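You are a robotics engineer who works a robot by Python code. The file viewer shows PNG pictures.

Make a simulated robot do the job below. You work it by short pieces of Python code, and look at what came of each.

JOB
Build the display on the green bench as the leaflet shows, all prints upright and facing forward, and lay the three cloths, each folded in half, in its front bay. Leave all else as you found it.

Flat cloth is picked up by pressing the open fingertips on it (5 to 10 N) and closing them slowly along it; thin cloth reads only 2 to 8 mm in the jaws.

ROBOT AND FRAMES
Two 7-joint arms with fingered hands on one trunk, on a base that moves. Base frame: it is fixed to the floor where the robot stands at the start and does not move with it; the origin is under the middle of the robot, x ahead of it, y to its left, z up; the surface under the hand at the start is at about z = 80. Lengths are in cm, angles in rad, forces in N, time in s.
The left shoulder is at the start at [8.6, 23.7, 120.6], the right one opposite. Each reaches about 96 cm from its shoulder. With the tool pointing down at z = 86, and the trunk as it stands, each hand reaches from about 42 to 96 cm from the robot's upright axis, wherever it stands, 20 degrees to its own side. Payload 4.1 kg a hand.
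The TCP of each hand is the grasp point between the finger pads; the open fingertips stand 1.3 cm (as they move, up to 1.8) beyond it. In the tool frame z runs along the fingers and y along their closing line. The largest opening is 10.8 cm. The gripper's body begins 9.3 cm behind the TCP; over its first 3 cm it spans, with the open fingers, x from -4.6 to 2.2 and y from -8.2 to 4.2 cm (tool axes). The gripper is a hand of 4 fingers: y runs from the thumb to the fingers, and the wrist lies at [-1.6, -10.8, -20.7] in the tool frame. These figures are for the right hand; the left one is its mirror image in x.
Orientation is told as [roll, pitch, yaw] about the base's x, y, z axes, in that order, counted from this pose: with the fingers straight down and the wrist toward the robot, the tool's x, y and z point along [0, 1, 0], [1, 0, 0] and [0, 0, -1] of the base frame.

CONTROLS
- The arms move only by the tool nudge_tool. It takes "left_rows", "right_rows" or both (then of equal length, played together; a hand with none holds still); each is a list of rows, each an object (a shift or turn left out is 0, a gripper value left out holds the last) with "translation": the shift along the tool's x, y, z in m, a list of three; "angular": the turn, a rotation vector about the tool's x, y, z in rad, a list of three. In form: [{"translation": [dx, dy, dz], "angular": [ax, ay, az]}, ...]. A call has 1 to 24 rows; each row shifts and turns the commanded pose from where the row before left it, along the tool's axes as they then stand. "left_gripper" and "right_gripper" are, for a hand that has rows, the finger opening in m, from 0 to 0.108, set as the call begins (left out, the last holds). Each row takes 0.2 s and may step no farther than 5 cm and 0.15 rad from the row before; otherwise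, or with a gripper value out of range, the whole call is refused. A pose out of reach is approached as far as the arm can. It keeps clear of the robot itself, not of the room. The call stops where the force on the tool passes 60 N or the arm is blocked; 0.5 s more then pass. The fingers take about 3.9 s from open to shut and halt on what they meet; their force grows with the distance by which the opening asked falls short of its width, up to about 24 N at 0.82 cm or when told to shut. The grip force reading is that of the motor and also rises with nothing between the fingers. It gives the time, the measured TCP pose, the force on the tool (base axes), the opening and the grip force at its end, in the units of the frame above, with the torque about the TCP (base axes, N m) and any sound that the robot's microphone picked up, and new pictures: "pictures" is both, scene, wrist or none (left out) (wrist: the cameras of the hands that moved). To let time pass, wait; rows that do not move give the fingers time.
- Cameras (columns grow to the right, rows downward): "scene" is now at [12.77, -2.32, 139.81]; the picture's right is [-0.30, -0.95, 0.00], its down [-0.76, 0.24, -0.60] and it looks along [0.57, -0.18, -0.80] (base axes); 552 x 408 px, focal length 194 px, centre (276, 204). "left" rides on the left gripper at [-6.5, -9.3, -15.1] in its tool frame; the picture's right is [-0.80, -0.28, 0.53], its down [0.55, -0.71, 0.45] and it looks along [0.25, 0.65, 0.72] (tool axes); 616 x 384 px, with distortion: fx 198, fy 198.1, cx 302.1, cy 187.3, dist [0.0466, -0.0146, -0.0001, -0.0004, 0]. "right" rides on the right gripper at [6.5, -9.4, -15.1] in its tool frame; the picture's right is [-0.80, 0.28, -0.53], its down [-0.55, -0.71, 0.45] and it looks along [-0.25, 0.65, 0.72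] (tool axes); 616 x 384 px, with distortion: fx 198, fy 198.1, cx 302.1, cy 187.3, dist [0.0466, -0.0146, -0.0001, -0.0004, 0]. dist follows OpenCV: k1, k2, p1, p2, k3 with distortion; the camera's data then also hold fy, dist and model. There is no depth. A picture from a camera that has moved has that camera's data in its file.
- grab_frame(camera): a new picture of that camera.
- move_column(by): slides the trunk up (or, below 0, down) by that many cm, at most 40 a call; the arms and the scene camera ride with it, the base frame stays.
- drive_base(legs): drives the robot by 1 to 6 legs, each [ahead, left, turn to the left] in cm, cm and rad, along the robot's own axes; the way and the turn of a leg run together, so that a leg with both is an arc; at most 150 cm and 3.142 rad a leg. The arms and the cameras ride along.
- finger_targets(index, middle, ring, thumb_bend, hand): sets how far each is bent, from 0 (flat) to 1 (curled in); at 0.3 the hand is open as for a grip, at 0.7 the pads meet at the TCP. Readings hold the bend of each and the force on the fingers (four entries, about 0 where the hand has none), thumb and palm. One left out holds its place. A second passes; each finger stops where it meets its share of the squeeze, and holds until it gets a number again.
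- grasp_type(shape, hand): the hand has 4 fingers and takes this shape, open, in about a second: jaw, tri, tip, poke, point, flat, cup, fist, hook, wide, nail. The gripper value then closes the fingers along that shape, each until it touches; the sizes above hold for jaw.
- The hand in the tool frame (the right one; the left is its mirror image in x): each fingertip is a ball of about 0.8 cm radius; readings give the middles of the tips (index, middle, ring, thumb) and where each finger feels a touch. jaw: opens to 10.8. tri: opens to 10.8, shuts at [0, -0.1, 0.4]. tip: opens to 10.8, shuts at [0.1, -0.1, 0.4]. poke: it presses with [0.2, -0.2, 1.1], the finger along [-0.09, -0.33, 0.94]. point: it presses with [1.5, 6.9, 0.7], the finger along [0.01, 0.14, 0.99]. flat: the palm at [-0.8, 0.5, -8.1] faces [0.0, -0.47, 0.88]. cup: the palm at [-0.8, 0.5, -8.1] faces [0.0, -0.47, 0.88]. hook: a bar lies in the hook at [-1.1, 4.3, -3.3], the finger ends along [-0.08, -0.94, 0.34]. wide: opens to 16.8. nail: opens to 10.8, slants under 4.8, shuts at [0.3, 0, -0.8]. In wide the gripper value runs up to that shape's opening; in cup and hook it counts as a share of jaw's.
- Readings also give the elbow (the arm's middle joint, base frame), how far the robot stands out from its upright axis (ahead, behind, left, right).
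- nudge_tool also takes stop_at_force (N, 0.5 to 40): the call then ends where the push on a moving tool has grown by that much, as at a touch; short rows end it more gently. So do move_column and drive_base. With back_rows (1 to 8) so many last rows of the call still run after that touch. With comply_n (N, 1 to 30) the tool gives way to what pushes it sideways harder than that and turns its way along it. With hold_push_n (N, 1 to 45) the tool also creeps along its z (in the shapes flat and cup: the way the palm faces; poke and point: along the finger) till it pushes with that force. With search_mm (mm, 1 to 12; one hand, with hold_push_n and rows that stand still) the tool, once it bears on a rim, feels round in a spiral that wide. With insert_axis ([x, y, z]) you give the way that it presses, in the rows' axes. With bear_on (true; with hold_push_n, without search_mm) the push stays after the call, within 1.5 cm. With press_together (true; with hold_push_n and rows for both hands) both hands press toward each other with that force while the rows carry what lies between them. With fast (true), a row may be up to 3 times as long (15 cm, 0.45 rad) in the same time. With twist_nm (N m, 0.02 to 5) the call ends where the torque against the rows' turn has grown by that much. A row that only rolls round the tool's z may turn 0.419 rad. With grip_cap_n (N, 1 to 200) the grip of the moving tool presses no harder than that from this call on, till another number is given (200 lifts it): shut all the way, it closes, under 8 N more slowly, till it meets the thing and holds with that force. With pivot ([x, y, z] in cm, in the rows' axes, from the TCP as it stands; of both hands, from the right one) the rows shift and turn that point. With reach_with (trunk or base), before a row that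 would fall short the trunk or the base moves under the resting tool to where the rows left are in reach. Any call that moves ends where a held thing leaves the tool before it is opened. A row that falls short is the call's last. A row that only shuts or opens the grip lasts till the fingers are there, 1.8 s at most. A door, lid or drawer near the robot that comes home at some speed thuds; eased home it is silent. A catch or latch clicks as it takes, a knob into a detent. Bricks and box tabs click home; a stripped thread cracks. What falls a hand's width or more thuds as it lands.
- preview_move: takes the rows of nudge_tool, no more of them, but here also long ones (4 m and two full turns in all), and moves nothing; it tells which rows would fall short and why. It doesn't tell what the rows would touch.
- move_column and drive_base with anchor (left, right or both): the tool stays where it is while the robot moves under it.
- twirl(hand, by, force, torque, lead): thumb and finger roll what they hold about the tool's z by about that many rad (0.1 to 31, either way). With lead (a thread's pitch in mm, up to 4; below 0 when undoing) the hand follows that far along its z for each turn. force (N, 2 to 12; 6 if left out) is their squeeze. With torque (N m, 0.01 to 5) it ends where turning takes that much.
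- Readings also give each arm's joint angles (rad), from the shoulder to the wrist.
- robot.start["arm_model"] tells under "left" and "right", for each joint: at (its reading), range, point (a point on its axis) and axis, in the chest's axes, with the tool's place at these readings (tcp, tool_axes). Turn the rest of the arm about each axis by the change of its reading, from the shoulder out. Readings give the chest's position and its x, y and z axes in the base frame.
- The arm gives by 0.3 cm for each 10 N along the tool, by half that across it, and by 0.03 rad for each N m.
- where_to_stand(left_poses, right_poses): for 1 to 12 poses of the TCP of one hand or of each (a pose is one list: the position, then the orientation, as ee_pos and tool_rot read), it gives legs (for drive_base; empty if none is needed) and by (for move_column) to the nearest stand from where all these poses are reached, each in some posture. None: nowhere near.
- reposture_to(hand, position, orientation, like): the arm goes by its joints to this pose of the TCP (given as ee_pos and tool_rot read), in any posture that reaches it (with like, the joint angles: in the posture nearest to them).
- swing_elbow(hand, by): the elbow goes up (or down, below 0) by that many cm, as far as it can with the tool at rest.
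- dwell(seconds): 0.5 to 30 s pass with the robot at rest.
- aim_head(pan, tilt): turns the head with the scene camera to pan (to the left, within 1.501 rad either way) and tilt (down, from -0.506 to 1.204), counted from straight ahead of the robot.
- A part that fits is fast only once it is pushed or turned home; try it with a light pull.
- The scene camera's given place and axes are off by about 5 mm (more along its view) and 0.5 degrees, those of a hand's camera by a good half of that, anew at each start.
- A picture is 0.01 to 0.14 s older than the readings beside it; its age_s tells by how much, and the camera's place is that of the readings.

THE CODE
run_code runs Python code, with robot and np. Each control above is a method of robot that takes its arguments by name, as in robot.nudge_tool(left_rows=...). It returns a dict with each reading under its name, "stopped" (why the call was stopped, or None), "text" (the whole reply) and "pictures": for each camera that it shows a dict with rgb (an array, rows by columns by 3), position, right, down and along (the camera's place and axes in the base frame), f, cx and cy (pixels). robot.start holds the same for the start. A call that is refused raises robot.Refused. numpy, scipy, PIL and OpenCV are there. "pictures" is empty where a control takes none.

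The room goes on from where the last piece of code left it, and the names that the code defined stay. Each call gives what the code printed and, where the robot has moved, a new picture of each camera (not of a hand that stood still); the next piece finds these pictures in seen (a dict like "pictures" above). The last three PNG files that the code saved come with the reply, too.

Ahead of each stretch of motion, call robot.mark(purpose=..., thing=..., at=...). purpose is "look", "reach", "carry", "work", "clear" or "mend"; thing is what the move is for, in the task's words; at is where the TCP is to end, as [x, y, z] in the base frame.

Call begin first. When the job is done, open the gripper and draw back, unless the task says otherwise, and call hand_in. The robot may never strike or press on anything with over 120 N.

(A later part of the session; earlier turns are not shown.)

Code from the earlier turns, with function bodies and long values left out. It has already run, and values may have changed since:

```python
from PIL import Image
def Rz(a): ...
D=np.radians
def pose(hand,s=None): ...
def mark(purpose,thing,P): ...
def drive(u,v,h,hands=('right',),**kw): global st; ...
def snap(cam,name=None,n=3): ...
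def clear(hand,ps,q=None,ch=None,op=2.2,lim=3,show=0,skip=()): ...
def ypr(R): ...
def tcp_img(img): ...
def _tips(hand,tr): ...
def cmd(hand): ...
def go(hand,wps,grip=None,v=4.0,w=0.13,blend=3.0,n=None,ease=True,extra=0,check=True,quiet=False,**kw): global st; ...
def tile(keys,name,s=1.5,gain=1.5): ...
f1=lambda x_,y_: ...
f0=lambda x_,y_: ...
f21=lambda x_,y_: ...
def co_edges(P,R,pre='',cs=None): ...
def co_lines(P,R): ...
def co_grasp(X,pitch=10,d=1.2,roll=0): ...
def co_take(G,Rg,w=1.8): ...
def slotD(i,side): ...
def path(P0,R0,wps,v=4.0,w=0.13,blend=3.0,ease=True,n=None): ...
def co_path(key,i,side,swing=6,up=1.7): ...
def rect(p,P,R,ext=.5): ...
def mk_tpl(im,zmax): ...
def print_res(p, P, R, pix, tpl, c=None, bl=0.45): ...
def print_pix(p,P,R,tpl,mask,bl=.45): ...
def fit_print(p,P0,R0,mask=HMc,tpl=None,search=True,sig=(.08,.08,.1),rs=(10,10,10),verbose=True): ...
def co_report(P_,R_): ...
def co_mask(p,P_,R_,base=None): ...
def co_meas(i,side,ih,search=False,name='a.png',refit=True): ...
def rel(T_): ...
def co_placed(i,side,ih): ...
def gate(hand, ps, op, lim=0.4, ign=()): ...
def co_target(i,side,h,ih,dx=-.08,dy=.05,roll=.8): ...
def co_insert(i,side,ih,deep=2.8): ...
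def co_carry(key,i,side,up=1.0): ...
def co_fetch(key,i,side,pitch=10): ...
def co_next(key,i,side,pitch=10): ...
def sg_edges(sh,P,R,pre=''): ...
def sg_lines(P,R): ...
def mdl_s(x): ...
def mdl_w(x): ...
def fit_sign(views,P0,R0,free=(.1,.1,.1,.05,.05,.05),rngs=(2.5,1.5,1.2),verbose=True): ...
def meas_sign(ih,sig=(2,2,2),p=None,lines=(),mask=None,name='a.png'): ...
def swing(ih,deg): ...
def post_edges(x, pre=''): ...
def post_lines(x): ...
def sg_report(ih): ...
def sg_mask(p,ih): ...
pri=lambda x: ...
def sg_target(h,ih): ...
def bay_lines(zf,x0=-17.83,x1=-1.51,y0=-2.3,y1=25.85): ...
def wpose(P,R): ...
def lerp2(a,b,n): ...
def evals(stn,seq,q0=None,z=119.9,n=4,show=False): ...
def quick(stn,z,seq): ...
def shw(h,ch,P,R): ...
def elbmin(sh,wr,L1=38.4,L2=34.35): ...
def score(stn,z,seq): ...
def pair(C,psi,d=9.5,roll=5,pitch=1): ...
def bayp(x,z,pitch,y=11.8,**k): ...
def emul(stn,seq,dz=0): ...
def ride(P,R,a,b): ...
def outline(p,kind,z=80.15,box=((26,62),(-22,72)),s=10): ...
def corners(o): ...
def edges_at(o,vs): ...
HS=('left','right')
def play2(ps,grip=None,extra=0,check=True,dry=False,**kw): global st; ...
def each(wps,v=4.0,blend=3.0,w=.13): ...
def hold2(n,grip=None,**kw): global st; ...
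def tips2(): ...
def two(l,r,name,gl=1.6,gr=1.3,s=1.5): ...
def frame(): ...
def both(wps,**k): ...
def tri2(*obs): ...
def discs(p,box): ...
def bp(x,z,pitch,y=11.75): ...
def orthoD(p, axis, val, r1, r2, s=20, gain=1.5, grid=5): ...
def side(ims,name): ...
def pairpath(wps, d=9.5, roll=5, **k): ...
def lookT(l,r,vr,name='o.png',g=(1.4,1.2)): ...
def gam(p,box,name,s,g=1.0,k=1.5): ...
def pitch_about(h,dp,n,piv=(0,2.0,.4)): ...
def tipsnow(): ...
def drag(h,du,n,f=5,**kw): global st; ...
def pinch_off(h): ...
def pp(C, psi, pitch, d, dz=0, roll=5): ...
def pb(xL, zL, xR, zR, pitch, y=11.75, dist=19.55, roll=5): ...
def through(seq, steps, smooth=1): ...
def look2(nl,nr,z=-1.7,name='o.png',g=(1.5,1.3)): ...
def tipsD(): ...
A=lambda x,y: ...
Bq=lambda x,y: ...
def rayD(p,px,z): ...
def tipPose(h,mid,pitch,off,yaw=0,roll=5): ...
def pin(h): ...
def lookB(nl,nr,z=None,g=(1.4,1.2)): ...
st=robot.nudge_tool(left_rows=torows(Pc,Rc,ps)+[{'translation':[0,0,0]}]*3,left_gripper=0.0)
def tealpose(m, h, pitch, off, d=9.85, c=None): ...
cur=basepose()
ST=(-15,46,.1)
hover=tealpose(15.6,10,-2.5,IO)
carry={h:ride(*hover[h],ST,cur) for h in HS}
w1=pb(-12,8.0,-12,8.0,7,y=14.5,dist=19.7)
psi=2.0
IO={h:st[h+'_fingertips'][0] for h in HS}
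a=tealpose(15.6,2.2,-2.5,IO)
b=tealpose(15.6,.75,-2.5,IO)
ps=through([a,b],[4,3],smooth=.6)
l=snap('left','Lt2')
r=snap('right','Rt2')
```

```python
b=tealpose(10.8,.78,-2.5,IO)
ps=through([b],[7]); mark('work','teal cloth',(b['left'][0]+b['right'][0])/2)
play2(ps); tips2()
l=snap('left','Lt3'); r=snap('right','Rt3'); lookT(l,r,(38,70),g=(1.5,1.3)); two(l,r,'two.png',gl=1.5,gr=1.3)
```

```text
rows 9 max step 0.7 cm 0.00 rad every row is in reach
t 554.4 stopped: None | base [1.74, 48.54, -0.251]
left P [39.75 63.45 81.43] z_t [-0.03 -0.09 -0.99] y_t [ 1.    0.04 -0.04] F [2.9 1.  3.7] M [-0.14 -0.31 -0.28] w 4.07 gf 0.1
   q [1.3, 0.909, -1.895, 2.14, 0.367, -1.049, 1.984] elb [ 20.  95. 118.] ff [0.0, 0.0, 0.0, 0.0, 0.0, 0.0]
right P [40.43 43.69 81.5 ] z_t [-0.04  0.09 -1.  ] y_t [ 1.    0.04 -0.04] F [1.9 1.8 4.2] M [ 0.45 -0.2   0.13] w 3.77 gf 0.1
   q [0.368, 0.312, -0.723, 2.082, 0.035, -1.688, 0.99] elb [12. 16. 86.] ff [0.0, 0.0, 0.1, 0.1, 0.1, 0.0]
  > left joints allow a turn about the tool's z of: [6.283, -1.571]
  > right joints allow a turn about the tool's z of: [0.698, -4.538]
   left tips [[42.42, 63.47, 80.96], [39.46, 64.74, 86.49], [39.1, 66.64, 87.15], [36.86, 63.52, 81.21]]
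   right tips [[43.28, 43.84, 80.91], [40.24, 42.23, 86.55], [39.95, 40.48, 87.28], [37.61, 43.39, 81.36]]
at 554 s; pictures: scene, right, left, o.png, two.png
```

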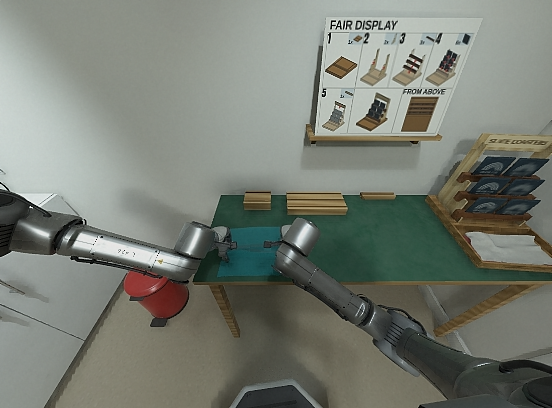

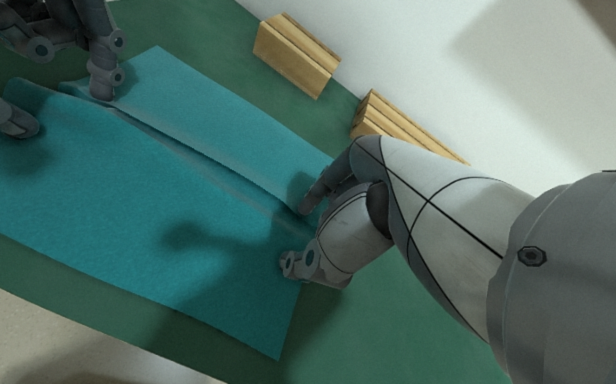

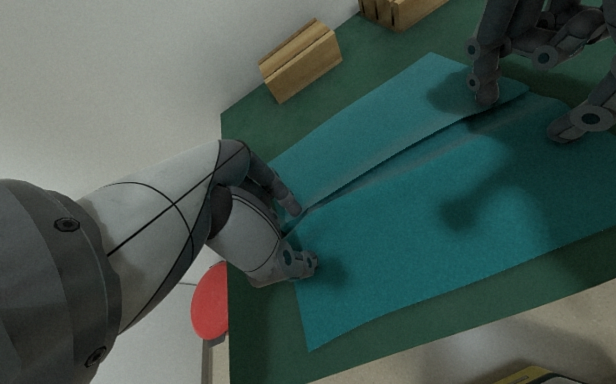

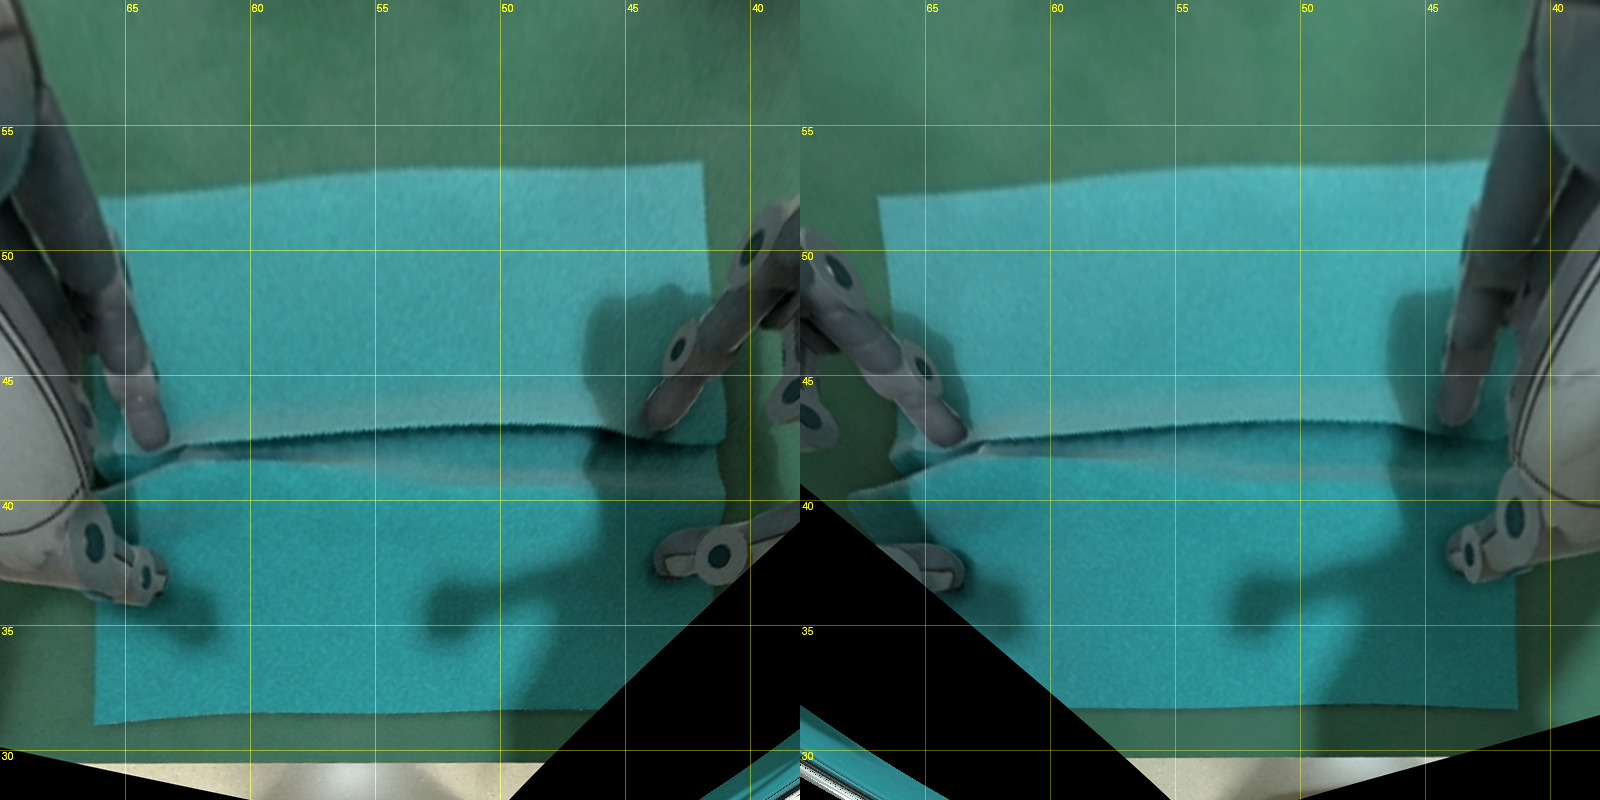

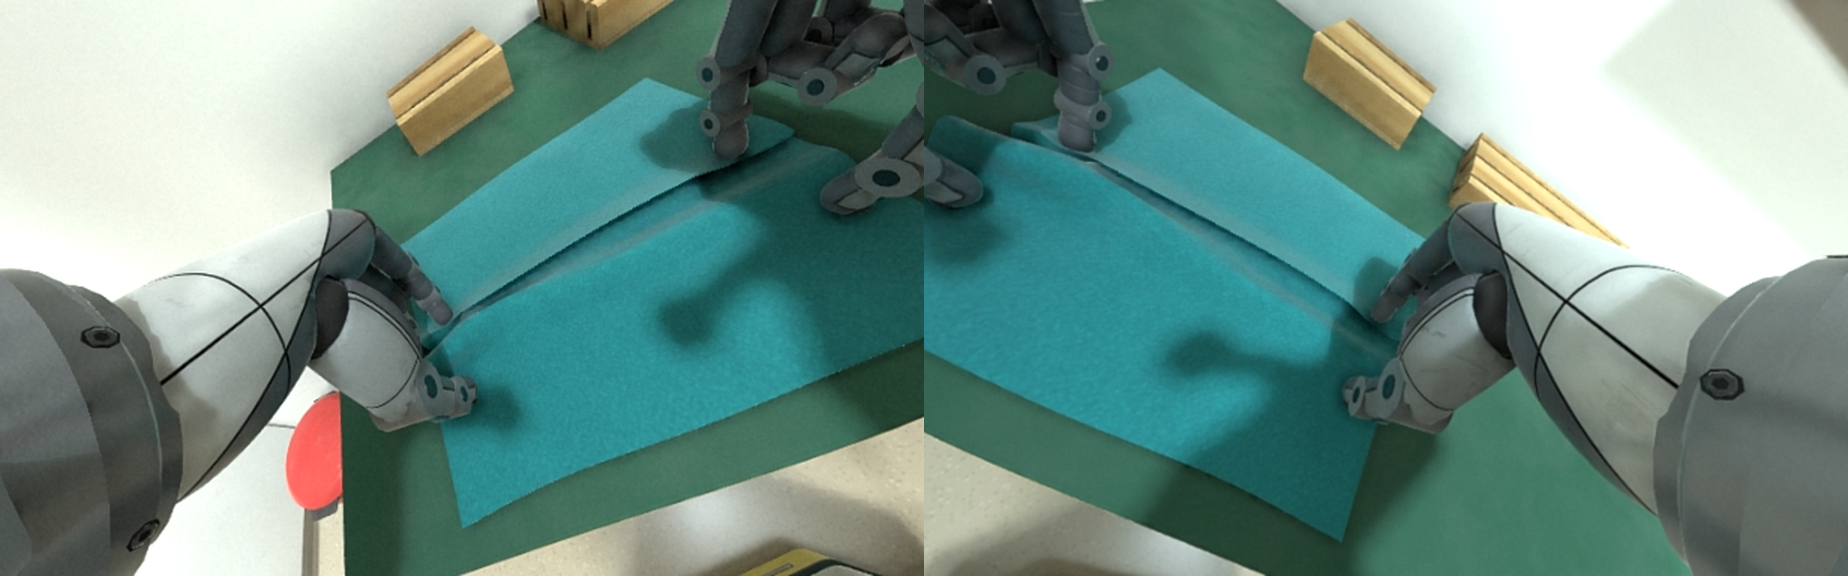

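```python
l=snap('left','Lt4',n=8); r=snap('right','Rt4',n=8)
gam(r,(0,50,170,170),'a.png',8,0.8,2.0); gam(l,(440,50,610,170),'b.png',8,0.8,2.4)
im1=Image.fromarray(np.clip(255*(l['rgb'][170:290,250:390]/255*2.2)**.8,0,255).astype(np.uint8)).resize((840,720),Image.BICUBIC); im2=Image.fromarray(np.clip(255*(r['rgb'][160:280,220:360]/255*2.2)**.8,0,255).astype(np.uint8)).resize((840,720),Image.BICUBIC); side([im1,im2],'o.png')
```

```text
at 554 s; pictures: a.png, b.png, o.png
```

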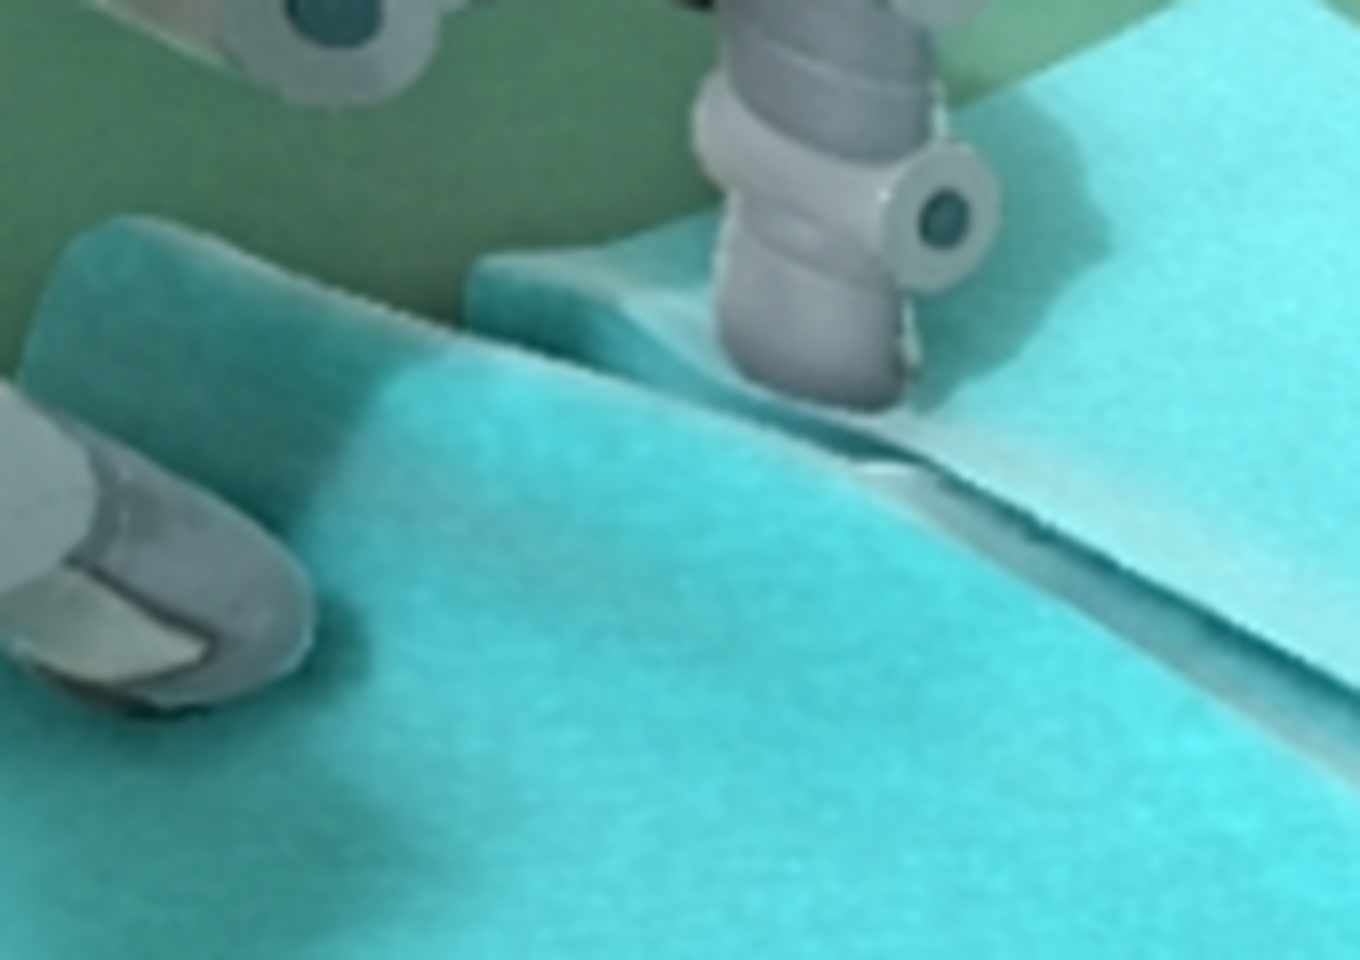

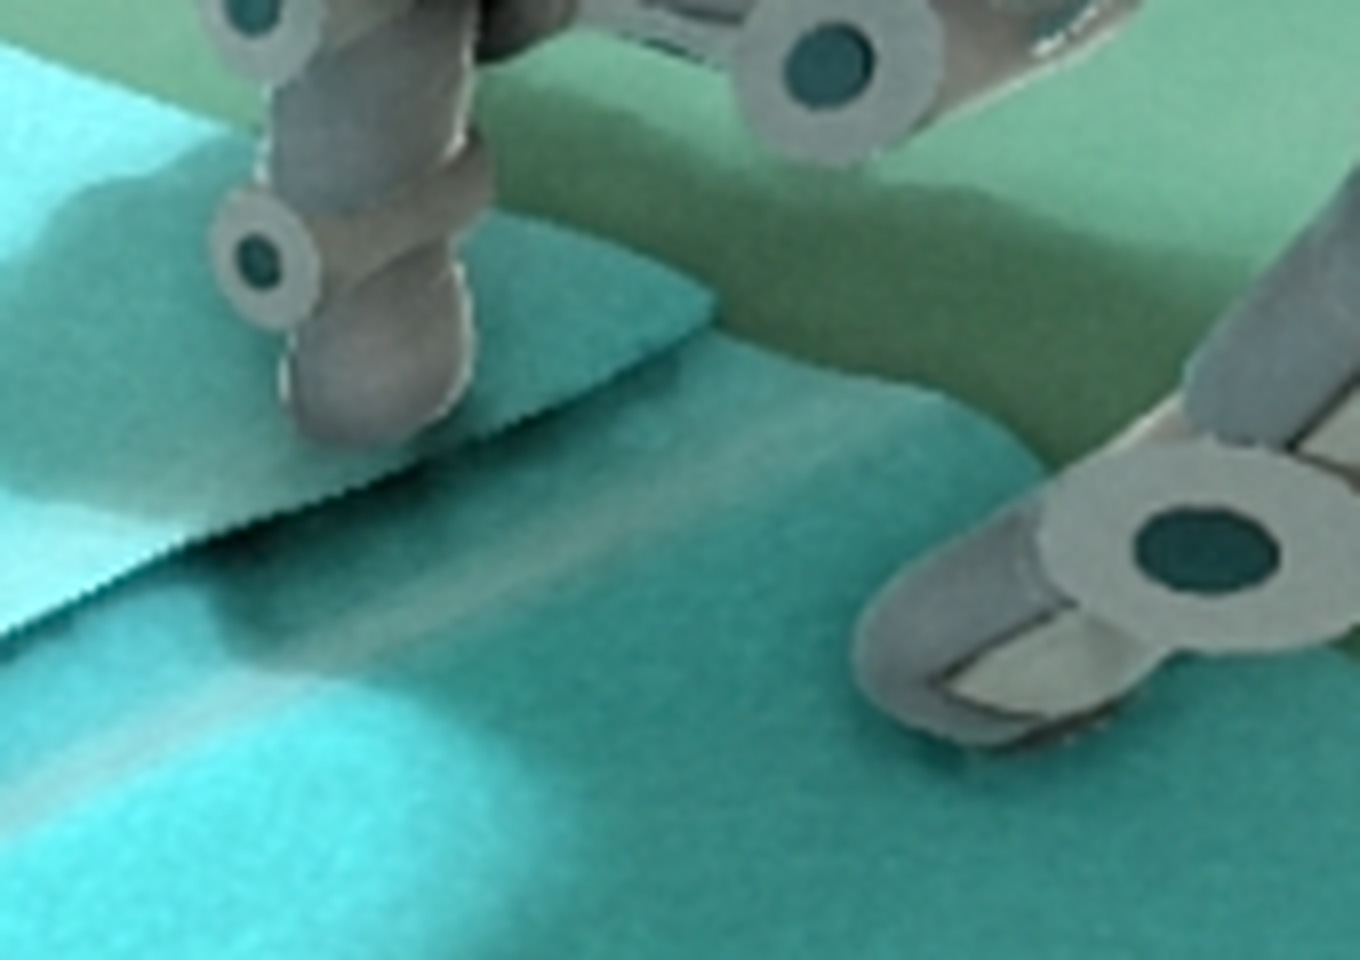

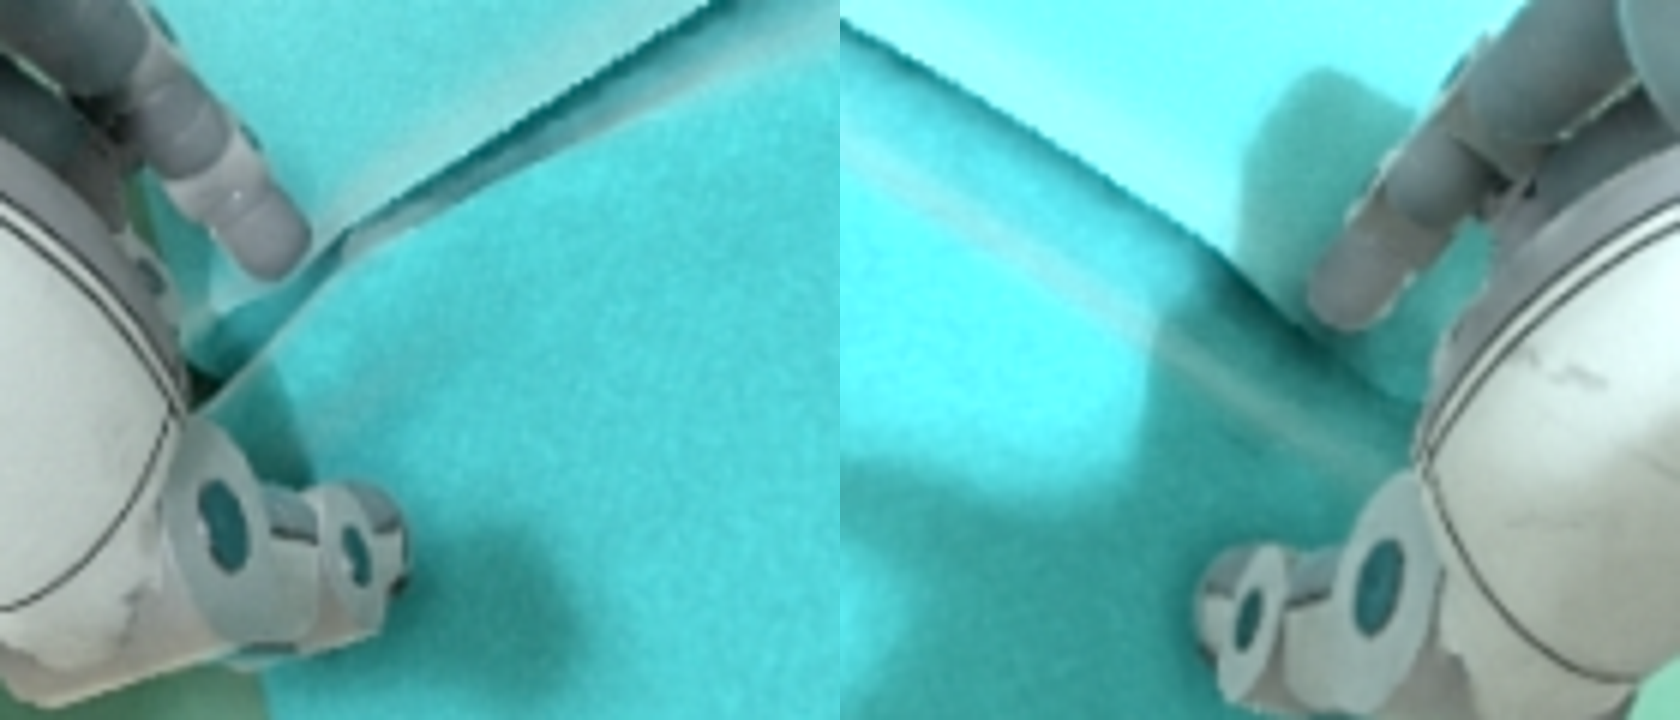

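```python
a=tealpose(11.0,2.1,-2.5,IO); b=tealpose(13.5,2.3,-2.5,IO)
ps=through([a,b],[2,3],smooth=.5); mark('mend','teal cloth',(b['left'][0]+b['right'][0])/2)
play2(ps); tips2()
def lookZ(nl,nr):
    l=snap('left',nl,n=6); r=snap('right',nr,n=6); lookT(l,r,(38,70),g=(1.7,1.5))
    f=lambda p,b,k:Image.fromarray(np.clip(255*(p['rgb'][b[1]:b[3],b[0]:b[2]]/255*k)**.85,0,255).astype(np.uint8)).resize((950,750),Image.BICUBIC)
    side([f(r,(0,50,190,200),1.6),f(l,(426,50,616,200),1.9)],'a.png'); return l,r
l,r=lookZ('Lt5','Rt5')
```

```text
rows 7 max step 0.8 cm 0.00 rad every row is in reach
t 556.8 stopped: None | base [1.74, 48.54, -0.251]
left P [42.32 63.5  82.84] z_t [-0.04 -0.09 -0.99] y_t [ 1.    0.04 -0.04] F [-0.1  0.2 -1.5] M [-0.03 -0.14  0.06] w 4.14 gf 0.0
   q [1.361, 0.904, -1.894, 2.094, 0.452, -0.998, 1.946] elb [ 21.  95. 120.] ff [0.0, 0.0, 0.0, 0.1, 0.0, 0.0]
right P [43.08 43.82 82.76] z_t [-0.04  0.08 -0.99] y_t [ 1.    0.03 -0.04] F [-0.9  0.9  1.5] M [ 0.14 -0.02 -0.12] w 4.0 gf 0.1
   q [0.435, 0.314, -0.689, 2.033, 0.093, -1.696, 0.981] elb [14. 17. 87.] ff [0.0, 0.1, 0.0, 0.0, 0.0, 0.1]
  > left joints allow a turn about the tool's z of: [6.283, -1.571]
  > right joints allow a turn about the tool's z of: [0.698, -4.363]
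   left tips [[44.97, 63.49, 82.31], [42.06, 64.78, 87.9], [41.71, 66.68, 88.57], [39.42, 63.57, 82.64]]
   right tips [[45.93, 43.95, 82.28], [42.92, 42.36, 87.82], [42.63, 40.62, 88.55], [40.26, 43.52, 82.64]]
at 557 s; pictures: scene, right, left, o.png, a.png
```

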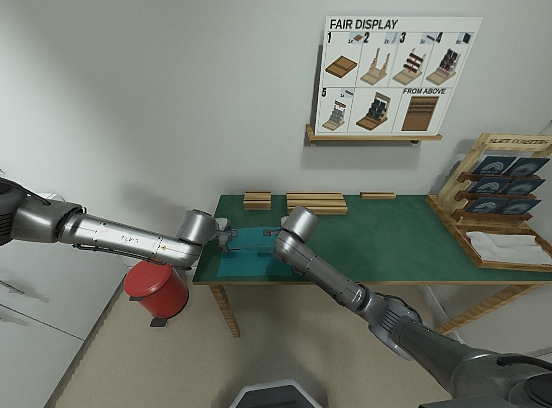

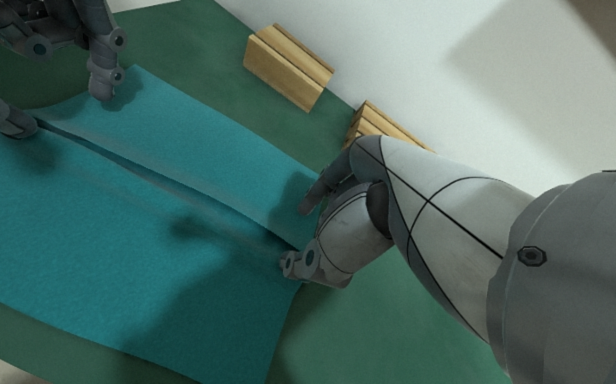

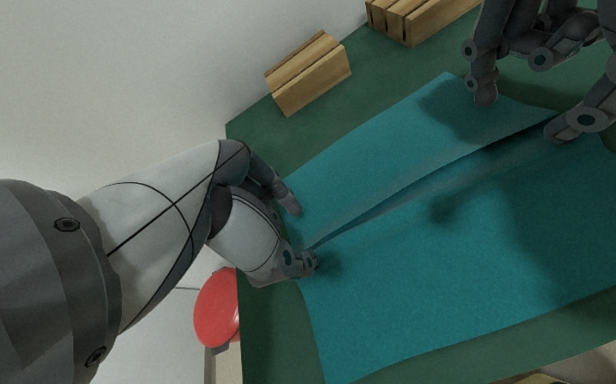

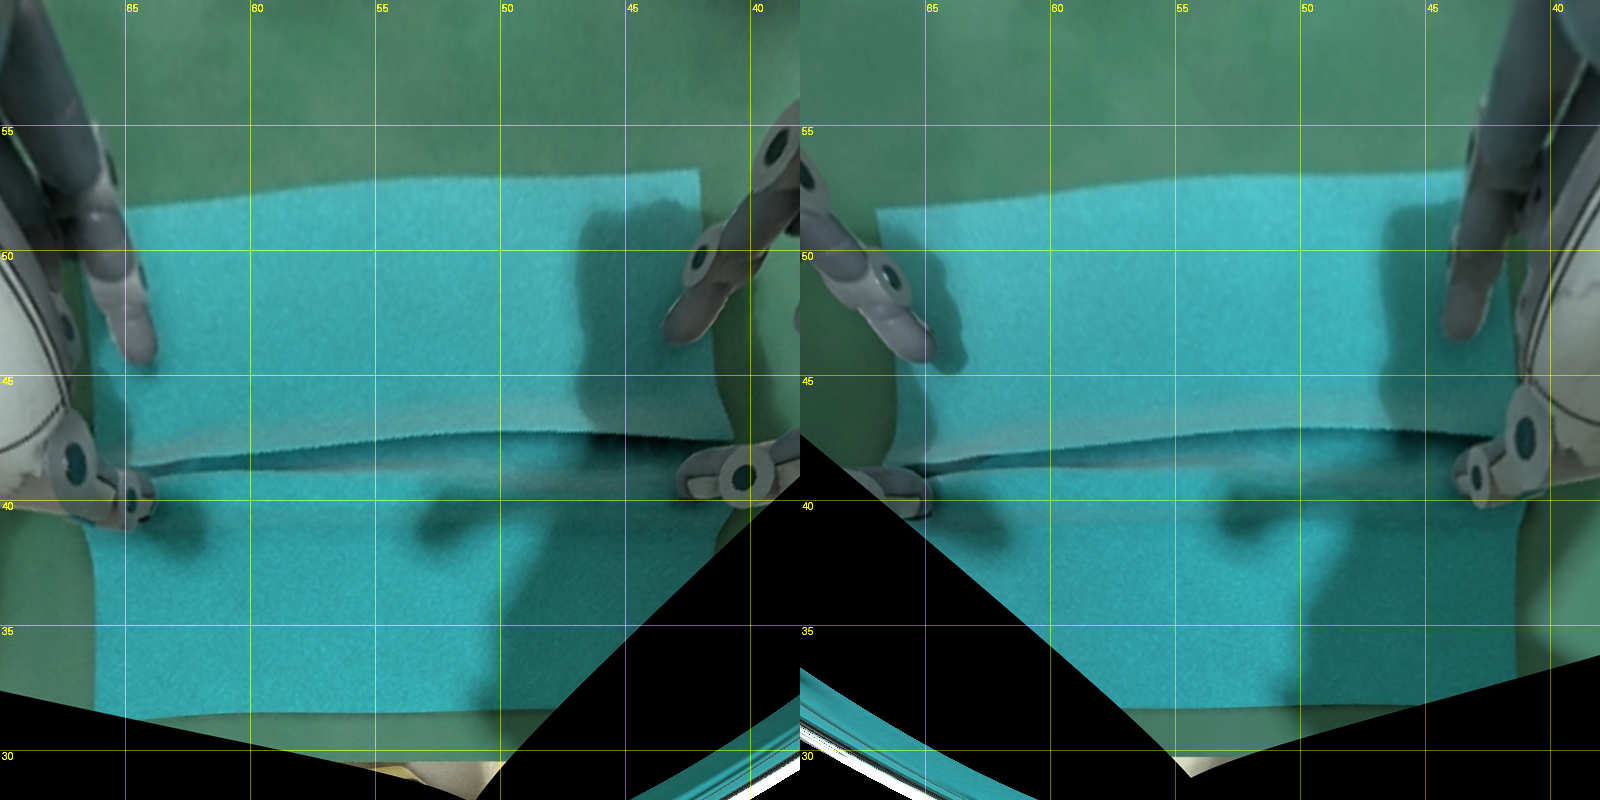

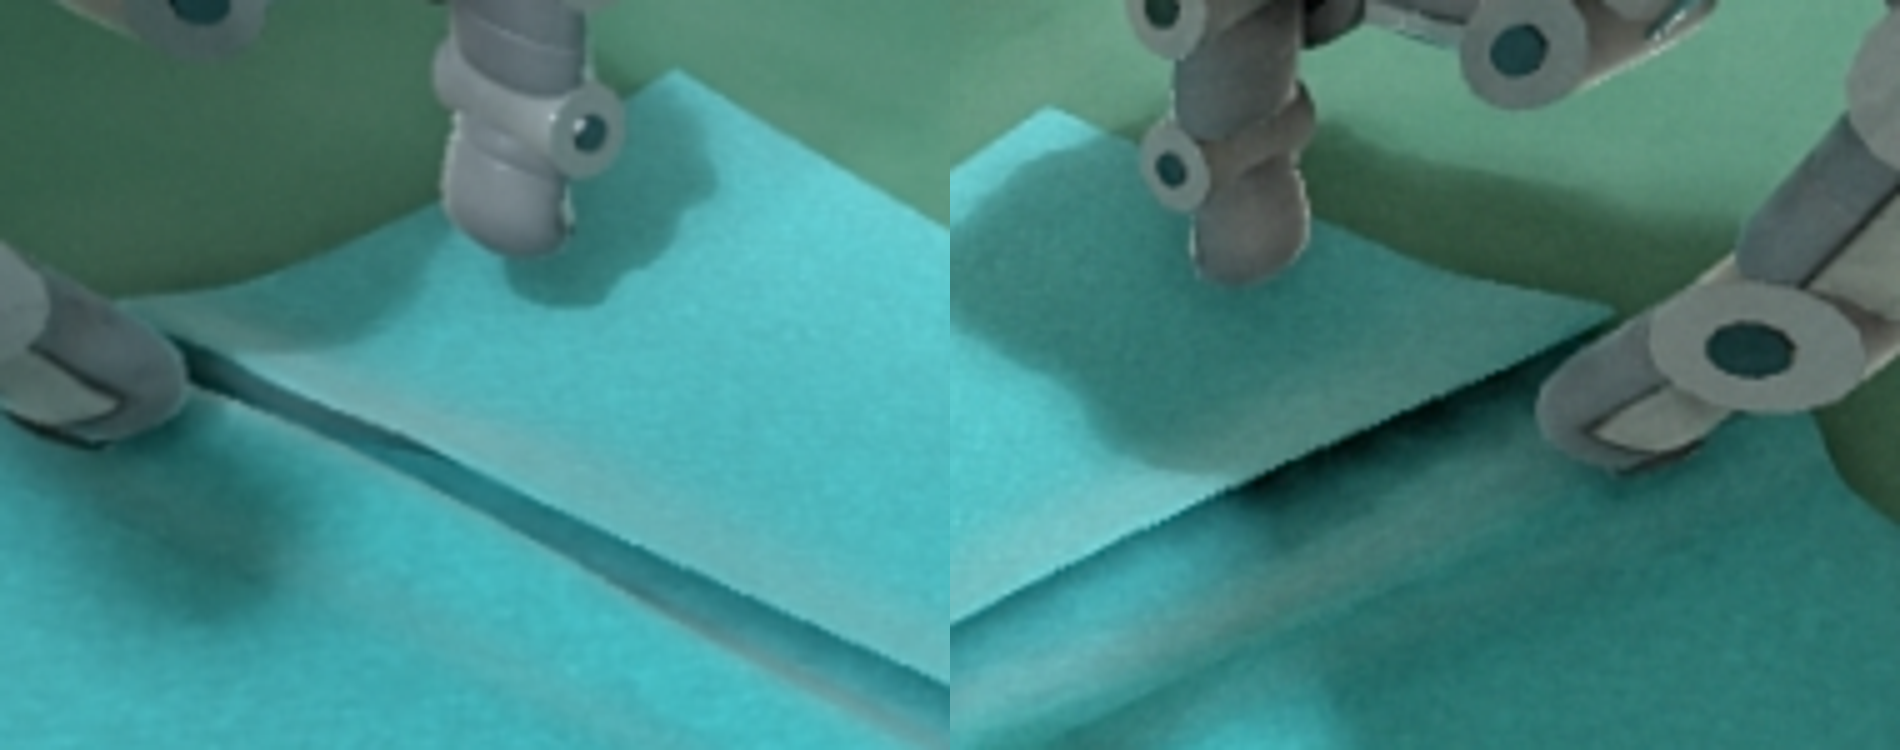

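```python
a=tealpose(13.7,.78,-9,IO); b=tealpose(19.0,.78,-9,IO); c=tealpose(18.6,2.2,-6,IO); d=tealpose(15.0,2.2,-2.5,IO)
p1=through([a],[2]); 
sv=cmd
def chain(*parts):
    # parts: (seq,steps,smooth); each starts where the last ended
    global cmd
    out={h:[] for h in HS}; base=cmd
    try:
        for seq,steps,sm in parts:
            q=through(seq,steps,sm)
            for h in HS: out[h]+=q[h]
            last={h:out[h][-1] for h in HS}; cmd=lambda h,last=last:last[h]
    finally: cmd=base
    return out
ps=chain(([a],[2],1),([b],[7],1),([c,d],[2,3],.6)); mark('mend','teal cloth',(b['left'][0]+b['right'][0])/2)
play2(ps); tips2()
l,r=lookZ('Lt6','Rt6')
```

```text
rows 20 max step 1.2 cm 0.04 rad every row is in reach
t 561.3 stopped: None | base [1.74, 48.54, -0.251]
left P [43.9  63.53 82.74] z_t [-0.04 -0.09 -0.99] y_t [ 1.    0.04 -0.05] F [0.8 1.2 0.4] M [-0.14  0.12 -0.22] w 4.25 gf 0.0
   q [1.365, 0.89, -1.881, 2.044, 0.485, -0.965, 1.918] elb [ 21.  94. 120.] ff [0.0, 0.0, 0.0, 0.1, 0.1, 0.0]
right P [44.6  43.83 82.65] z_t [-0.05  0.08 -0.99] y_t [ 1.    0.04 -0.05] F [-1.   1.3  0.5] M [-0.07 -0.08 -0.17] w 4.14 gf 0.0
   q [0.459, 0.311, -0.672, 1.986, 0.115, -1.676, 0.967] elb [15. 17. 88.] ff [0.0, 0.0, 0.1, 0.0, 0.0, 0.0]
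  > left joints allow a turn about the tool's z of: [6.283, -1.745]
  > right joints allow a turn about the tool's z of: [0.698, -4.363]
   left tips [[46.68, 63.67, 82.17], [43.66, 64.82, 87.8], [43.31, 66.73, 88.46], [41.0, 63.59, 82.55]]
   right tips [[47.38, 44.06, 82.13], [44.48, 42.38, 87.71], [44.2, 40.63, 88.44], [41.79, 43.53, 82.55]]
at 561 s; pictures: scene, right, left, o.png, a.png
```

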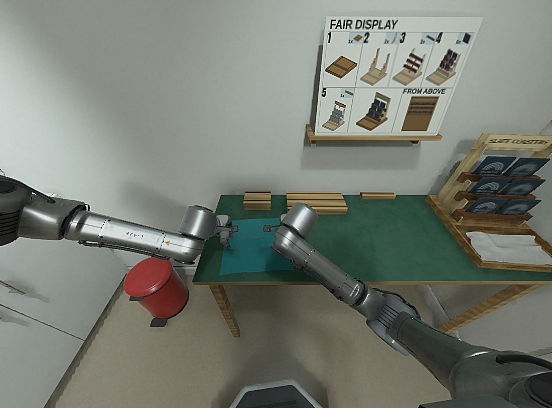

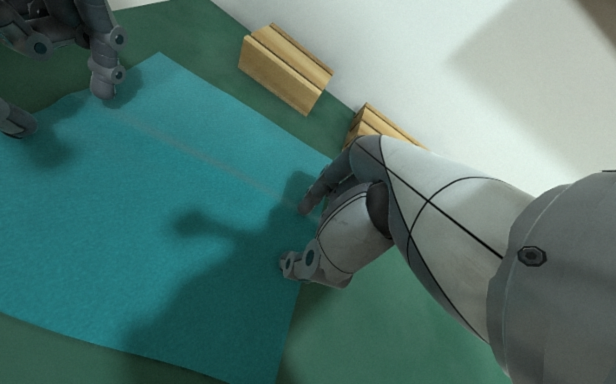

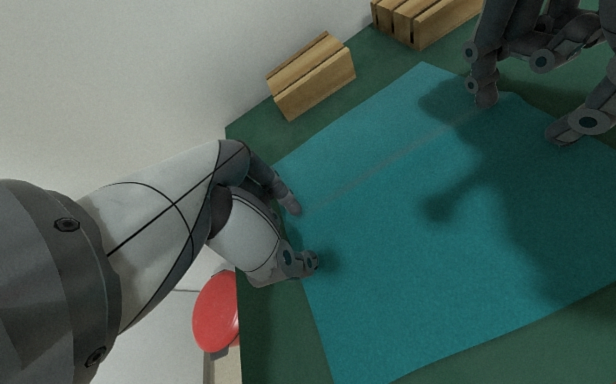

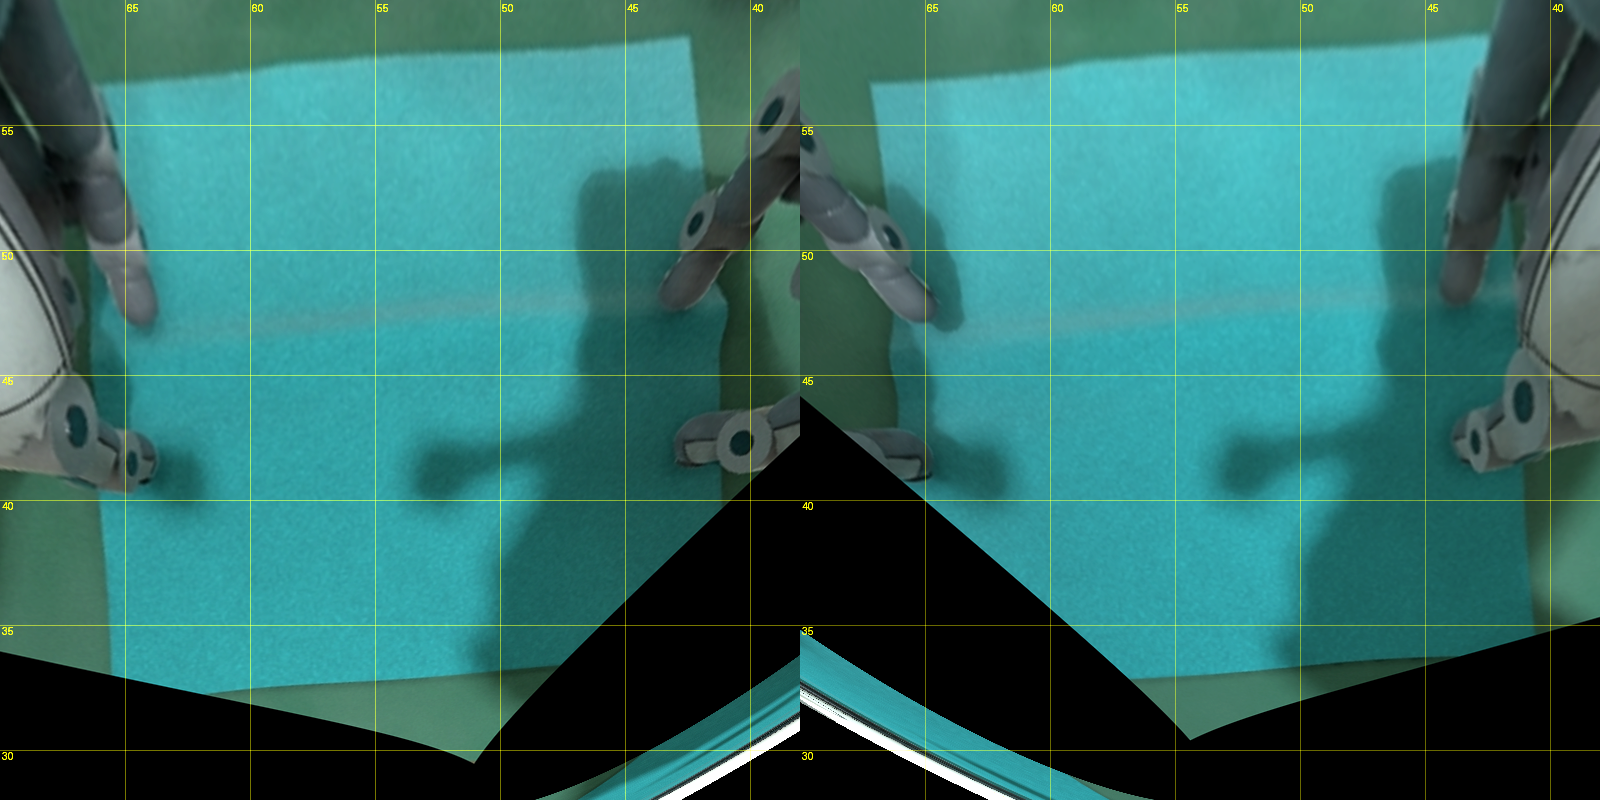

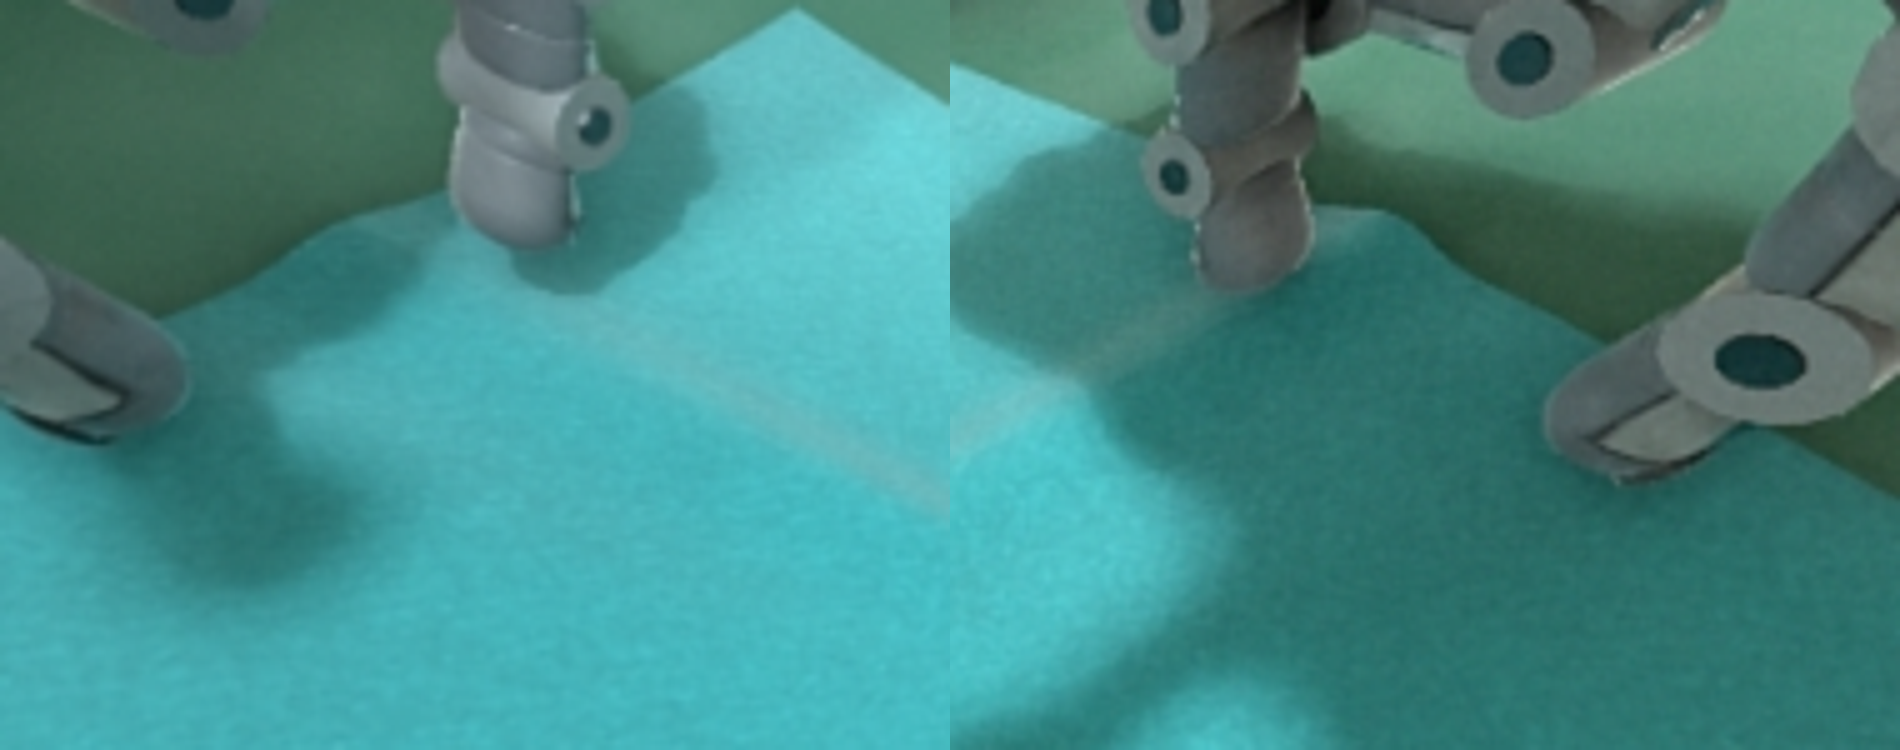

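```python
psi=4.0; EU=Rz(D(psi))@[1,0,0]; EV=Rz(D(psi))@[0,1,0]; TC=(np.array([47.25,53.85,0])-2.1*EU)[:2]
IO={h:st[h+'_fingertips'][0] for h in HS}
a=tealpose(14.6,1.5,-2.5,IO); b=tealpose(14.6,.80,-2.5,IO); c=tealpose(12.4,.82,-2.5,IO)
ps=chain(([a,b],[1,2],.4),([c],[6],1)); mark('work','teal cloth',(c['left'][0]+c['right'][0])/2)
play2(ps); tips2()
l,r=lookZ('Lt7','Rt7')
```

```text
rows 13 max step 0.5 cm 0.02 rad every row is in reach
t 564.5 stopped: None | base [1.73, 48.54, -0.251]
left P [41.54 63.21 81.41] z_t [-0.04 -0.1  -0.99] y_t [ 1.    0.07 -0.04] F [0.1 2.1 3.4] M [ 0.02  0.2  -0.31] w 4.07 gf 0.0
   q [1.325, 0.885, -1.89, 2.093, 0.417, -1.035, 1.991] elb [ 21.  95. 118.] ff [0.0, 0.0, 0.0, 0.0, 0.0, 0.1]
right P [42.96 43.54 81.38] z_t [-0.05  0.08 -0.99] y_t [ 1.    0.07 -0.04] F [0.8 0.1 0.8] M [0.08 0.05 0.09] w 3.89 gf 0.0
   q [0.412, 0.323, -0.689, 2.019, 0.101, -1.648, 0.948] elb [14. 16. 87.] ff [0.0, 0.1, 0.1, 0.0, 0.0, 0.0]
  > left joints allow a turn about the tool's z of: [6.283, -1.571]
  > right joints allow a turn about the tool's z of: [0.698, -4.363]
   left tips [[44.14, 63.4, 80.9], [41.24, 64.5, 86.47], [40.83, 66.4, 87.12], [38.64, 63.19, 81.21]]
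   right tips [[45.31, 43.79, 80.88], [42.87, 42.09, 86.44], [42.64, 40.33, 87.17], [40.16, 43.14, 81.27]]
at 565 s; pictures: scene, right, left, o.png, a.png
```

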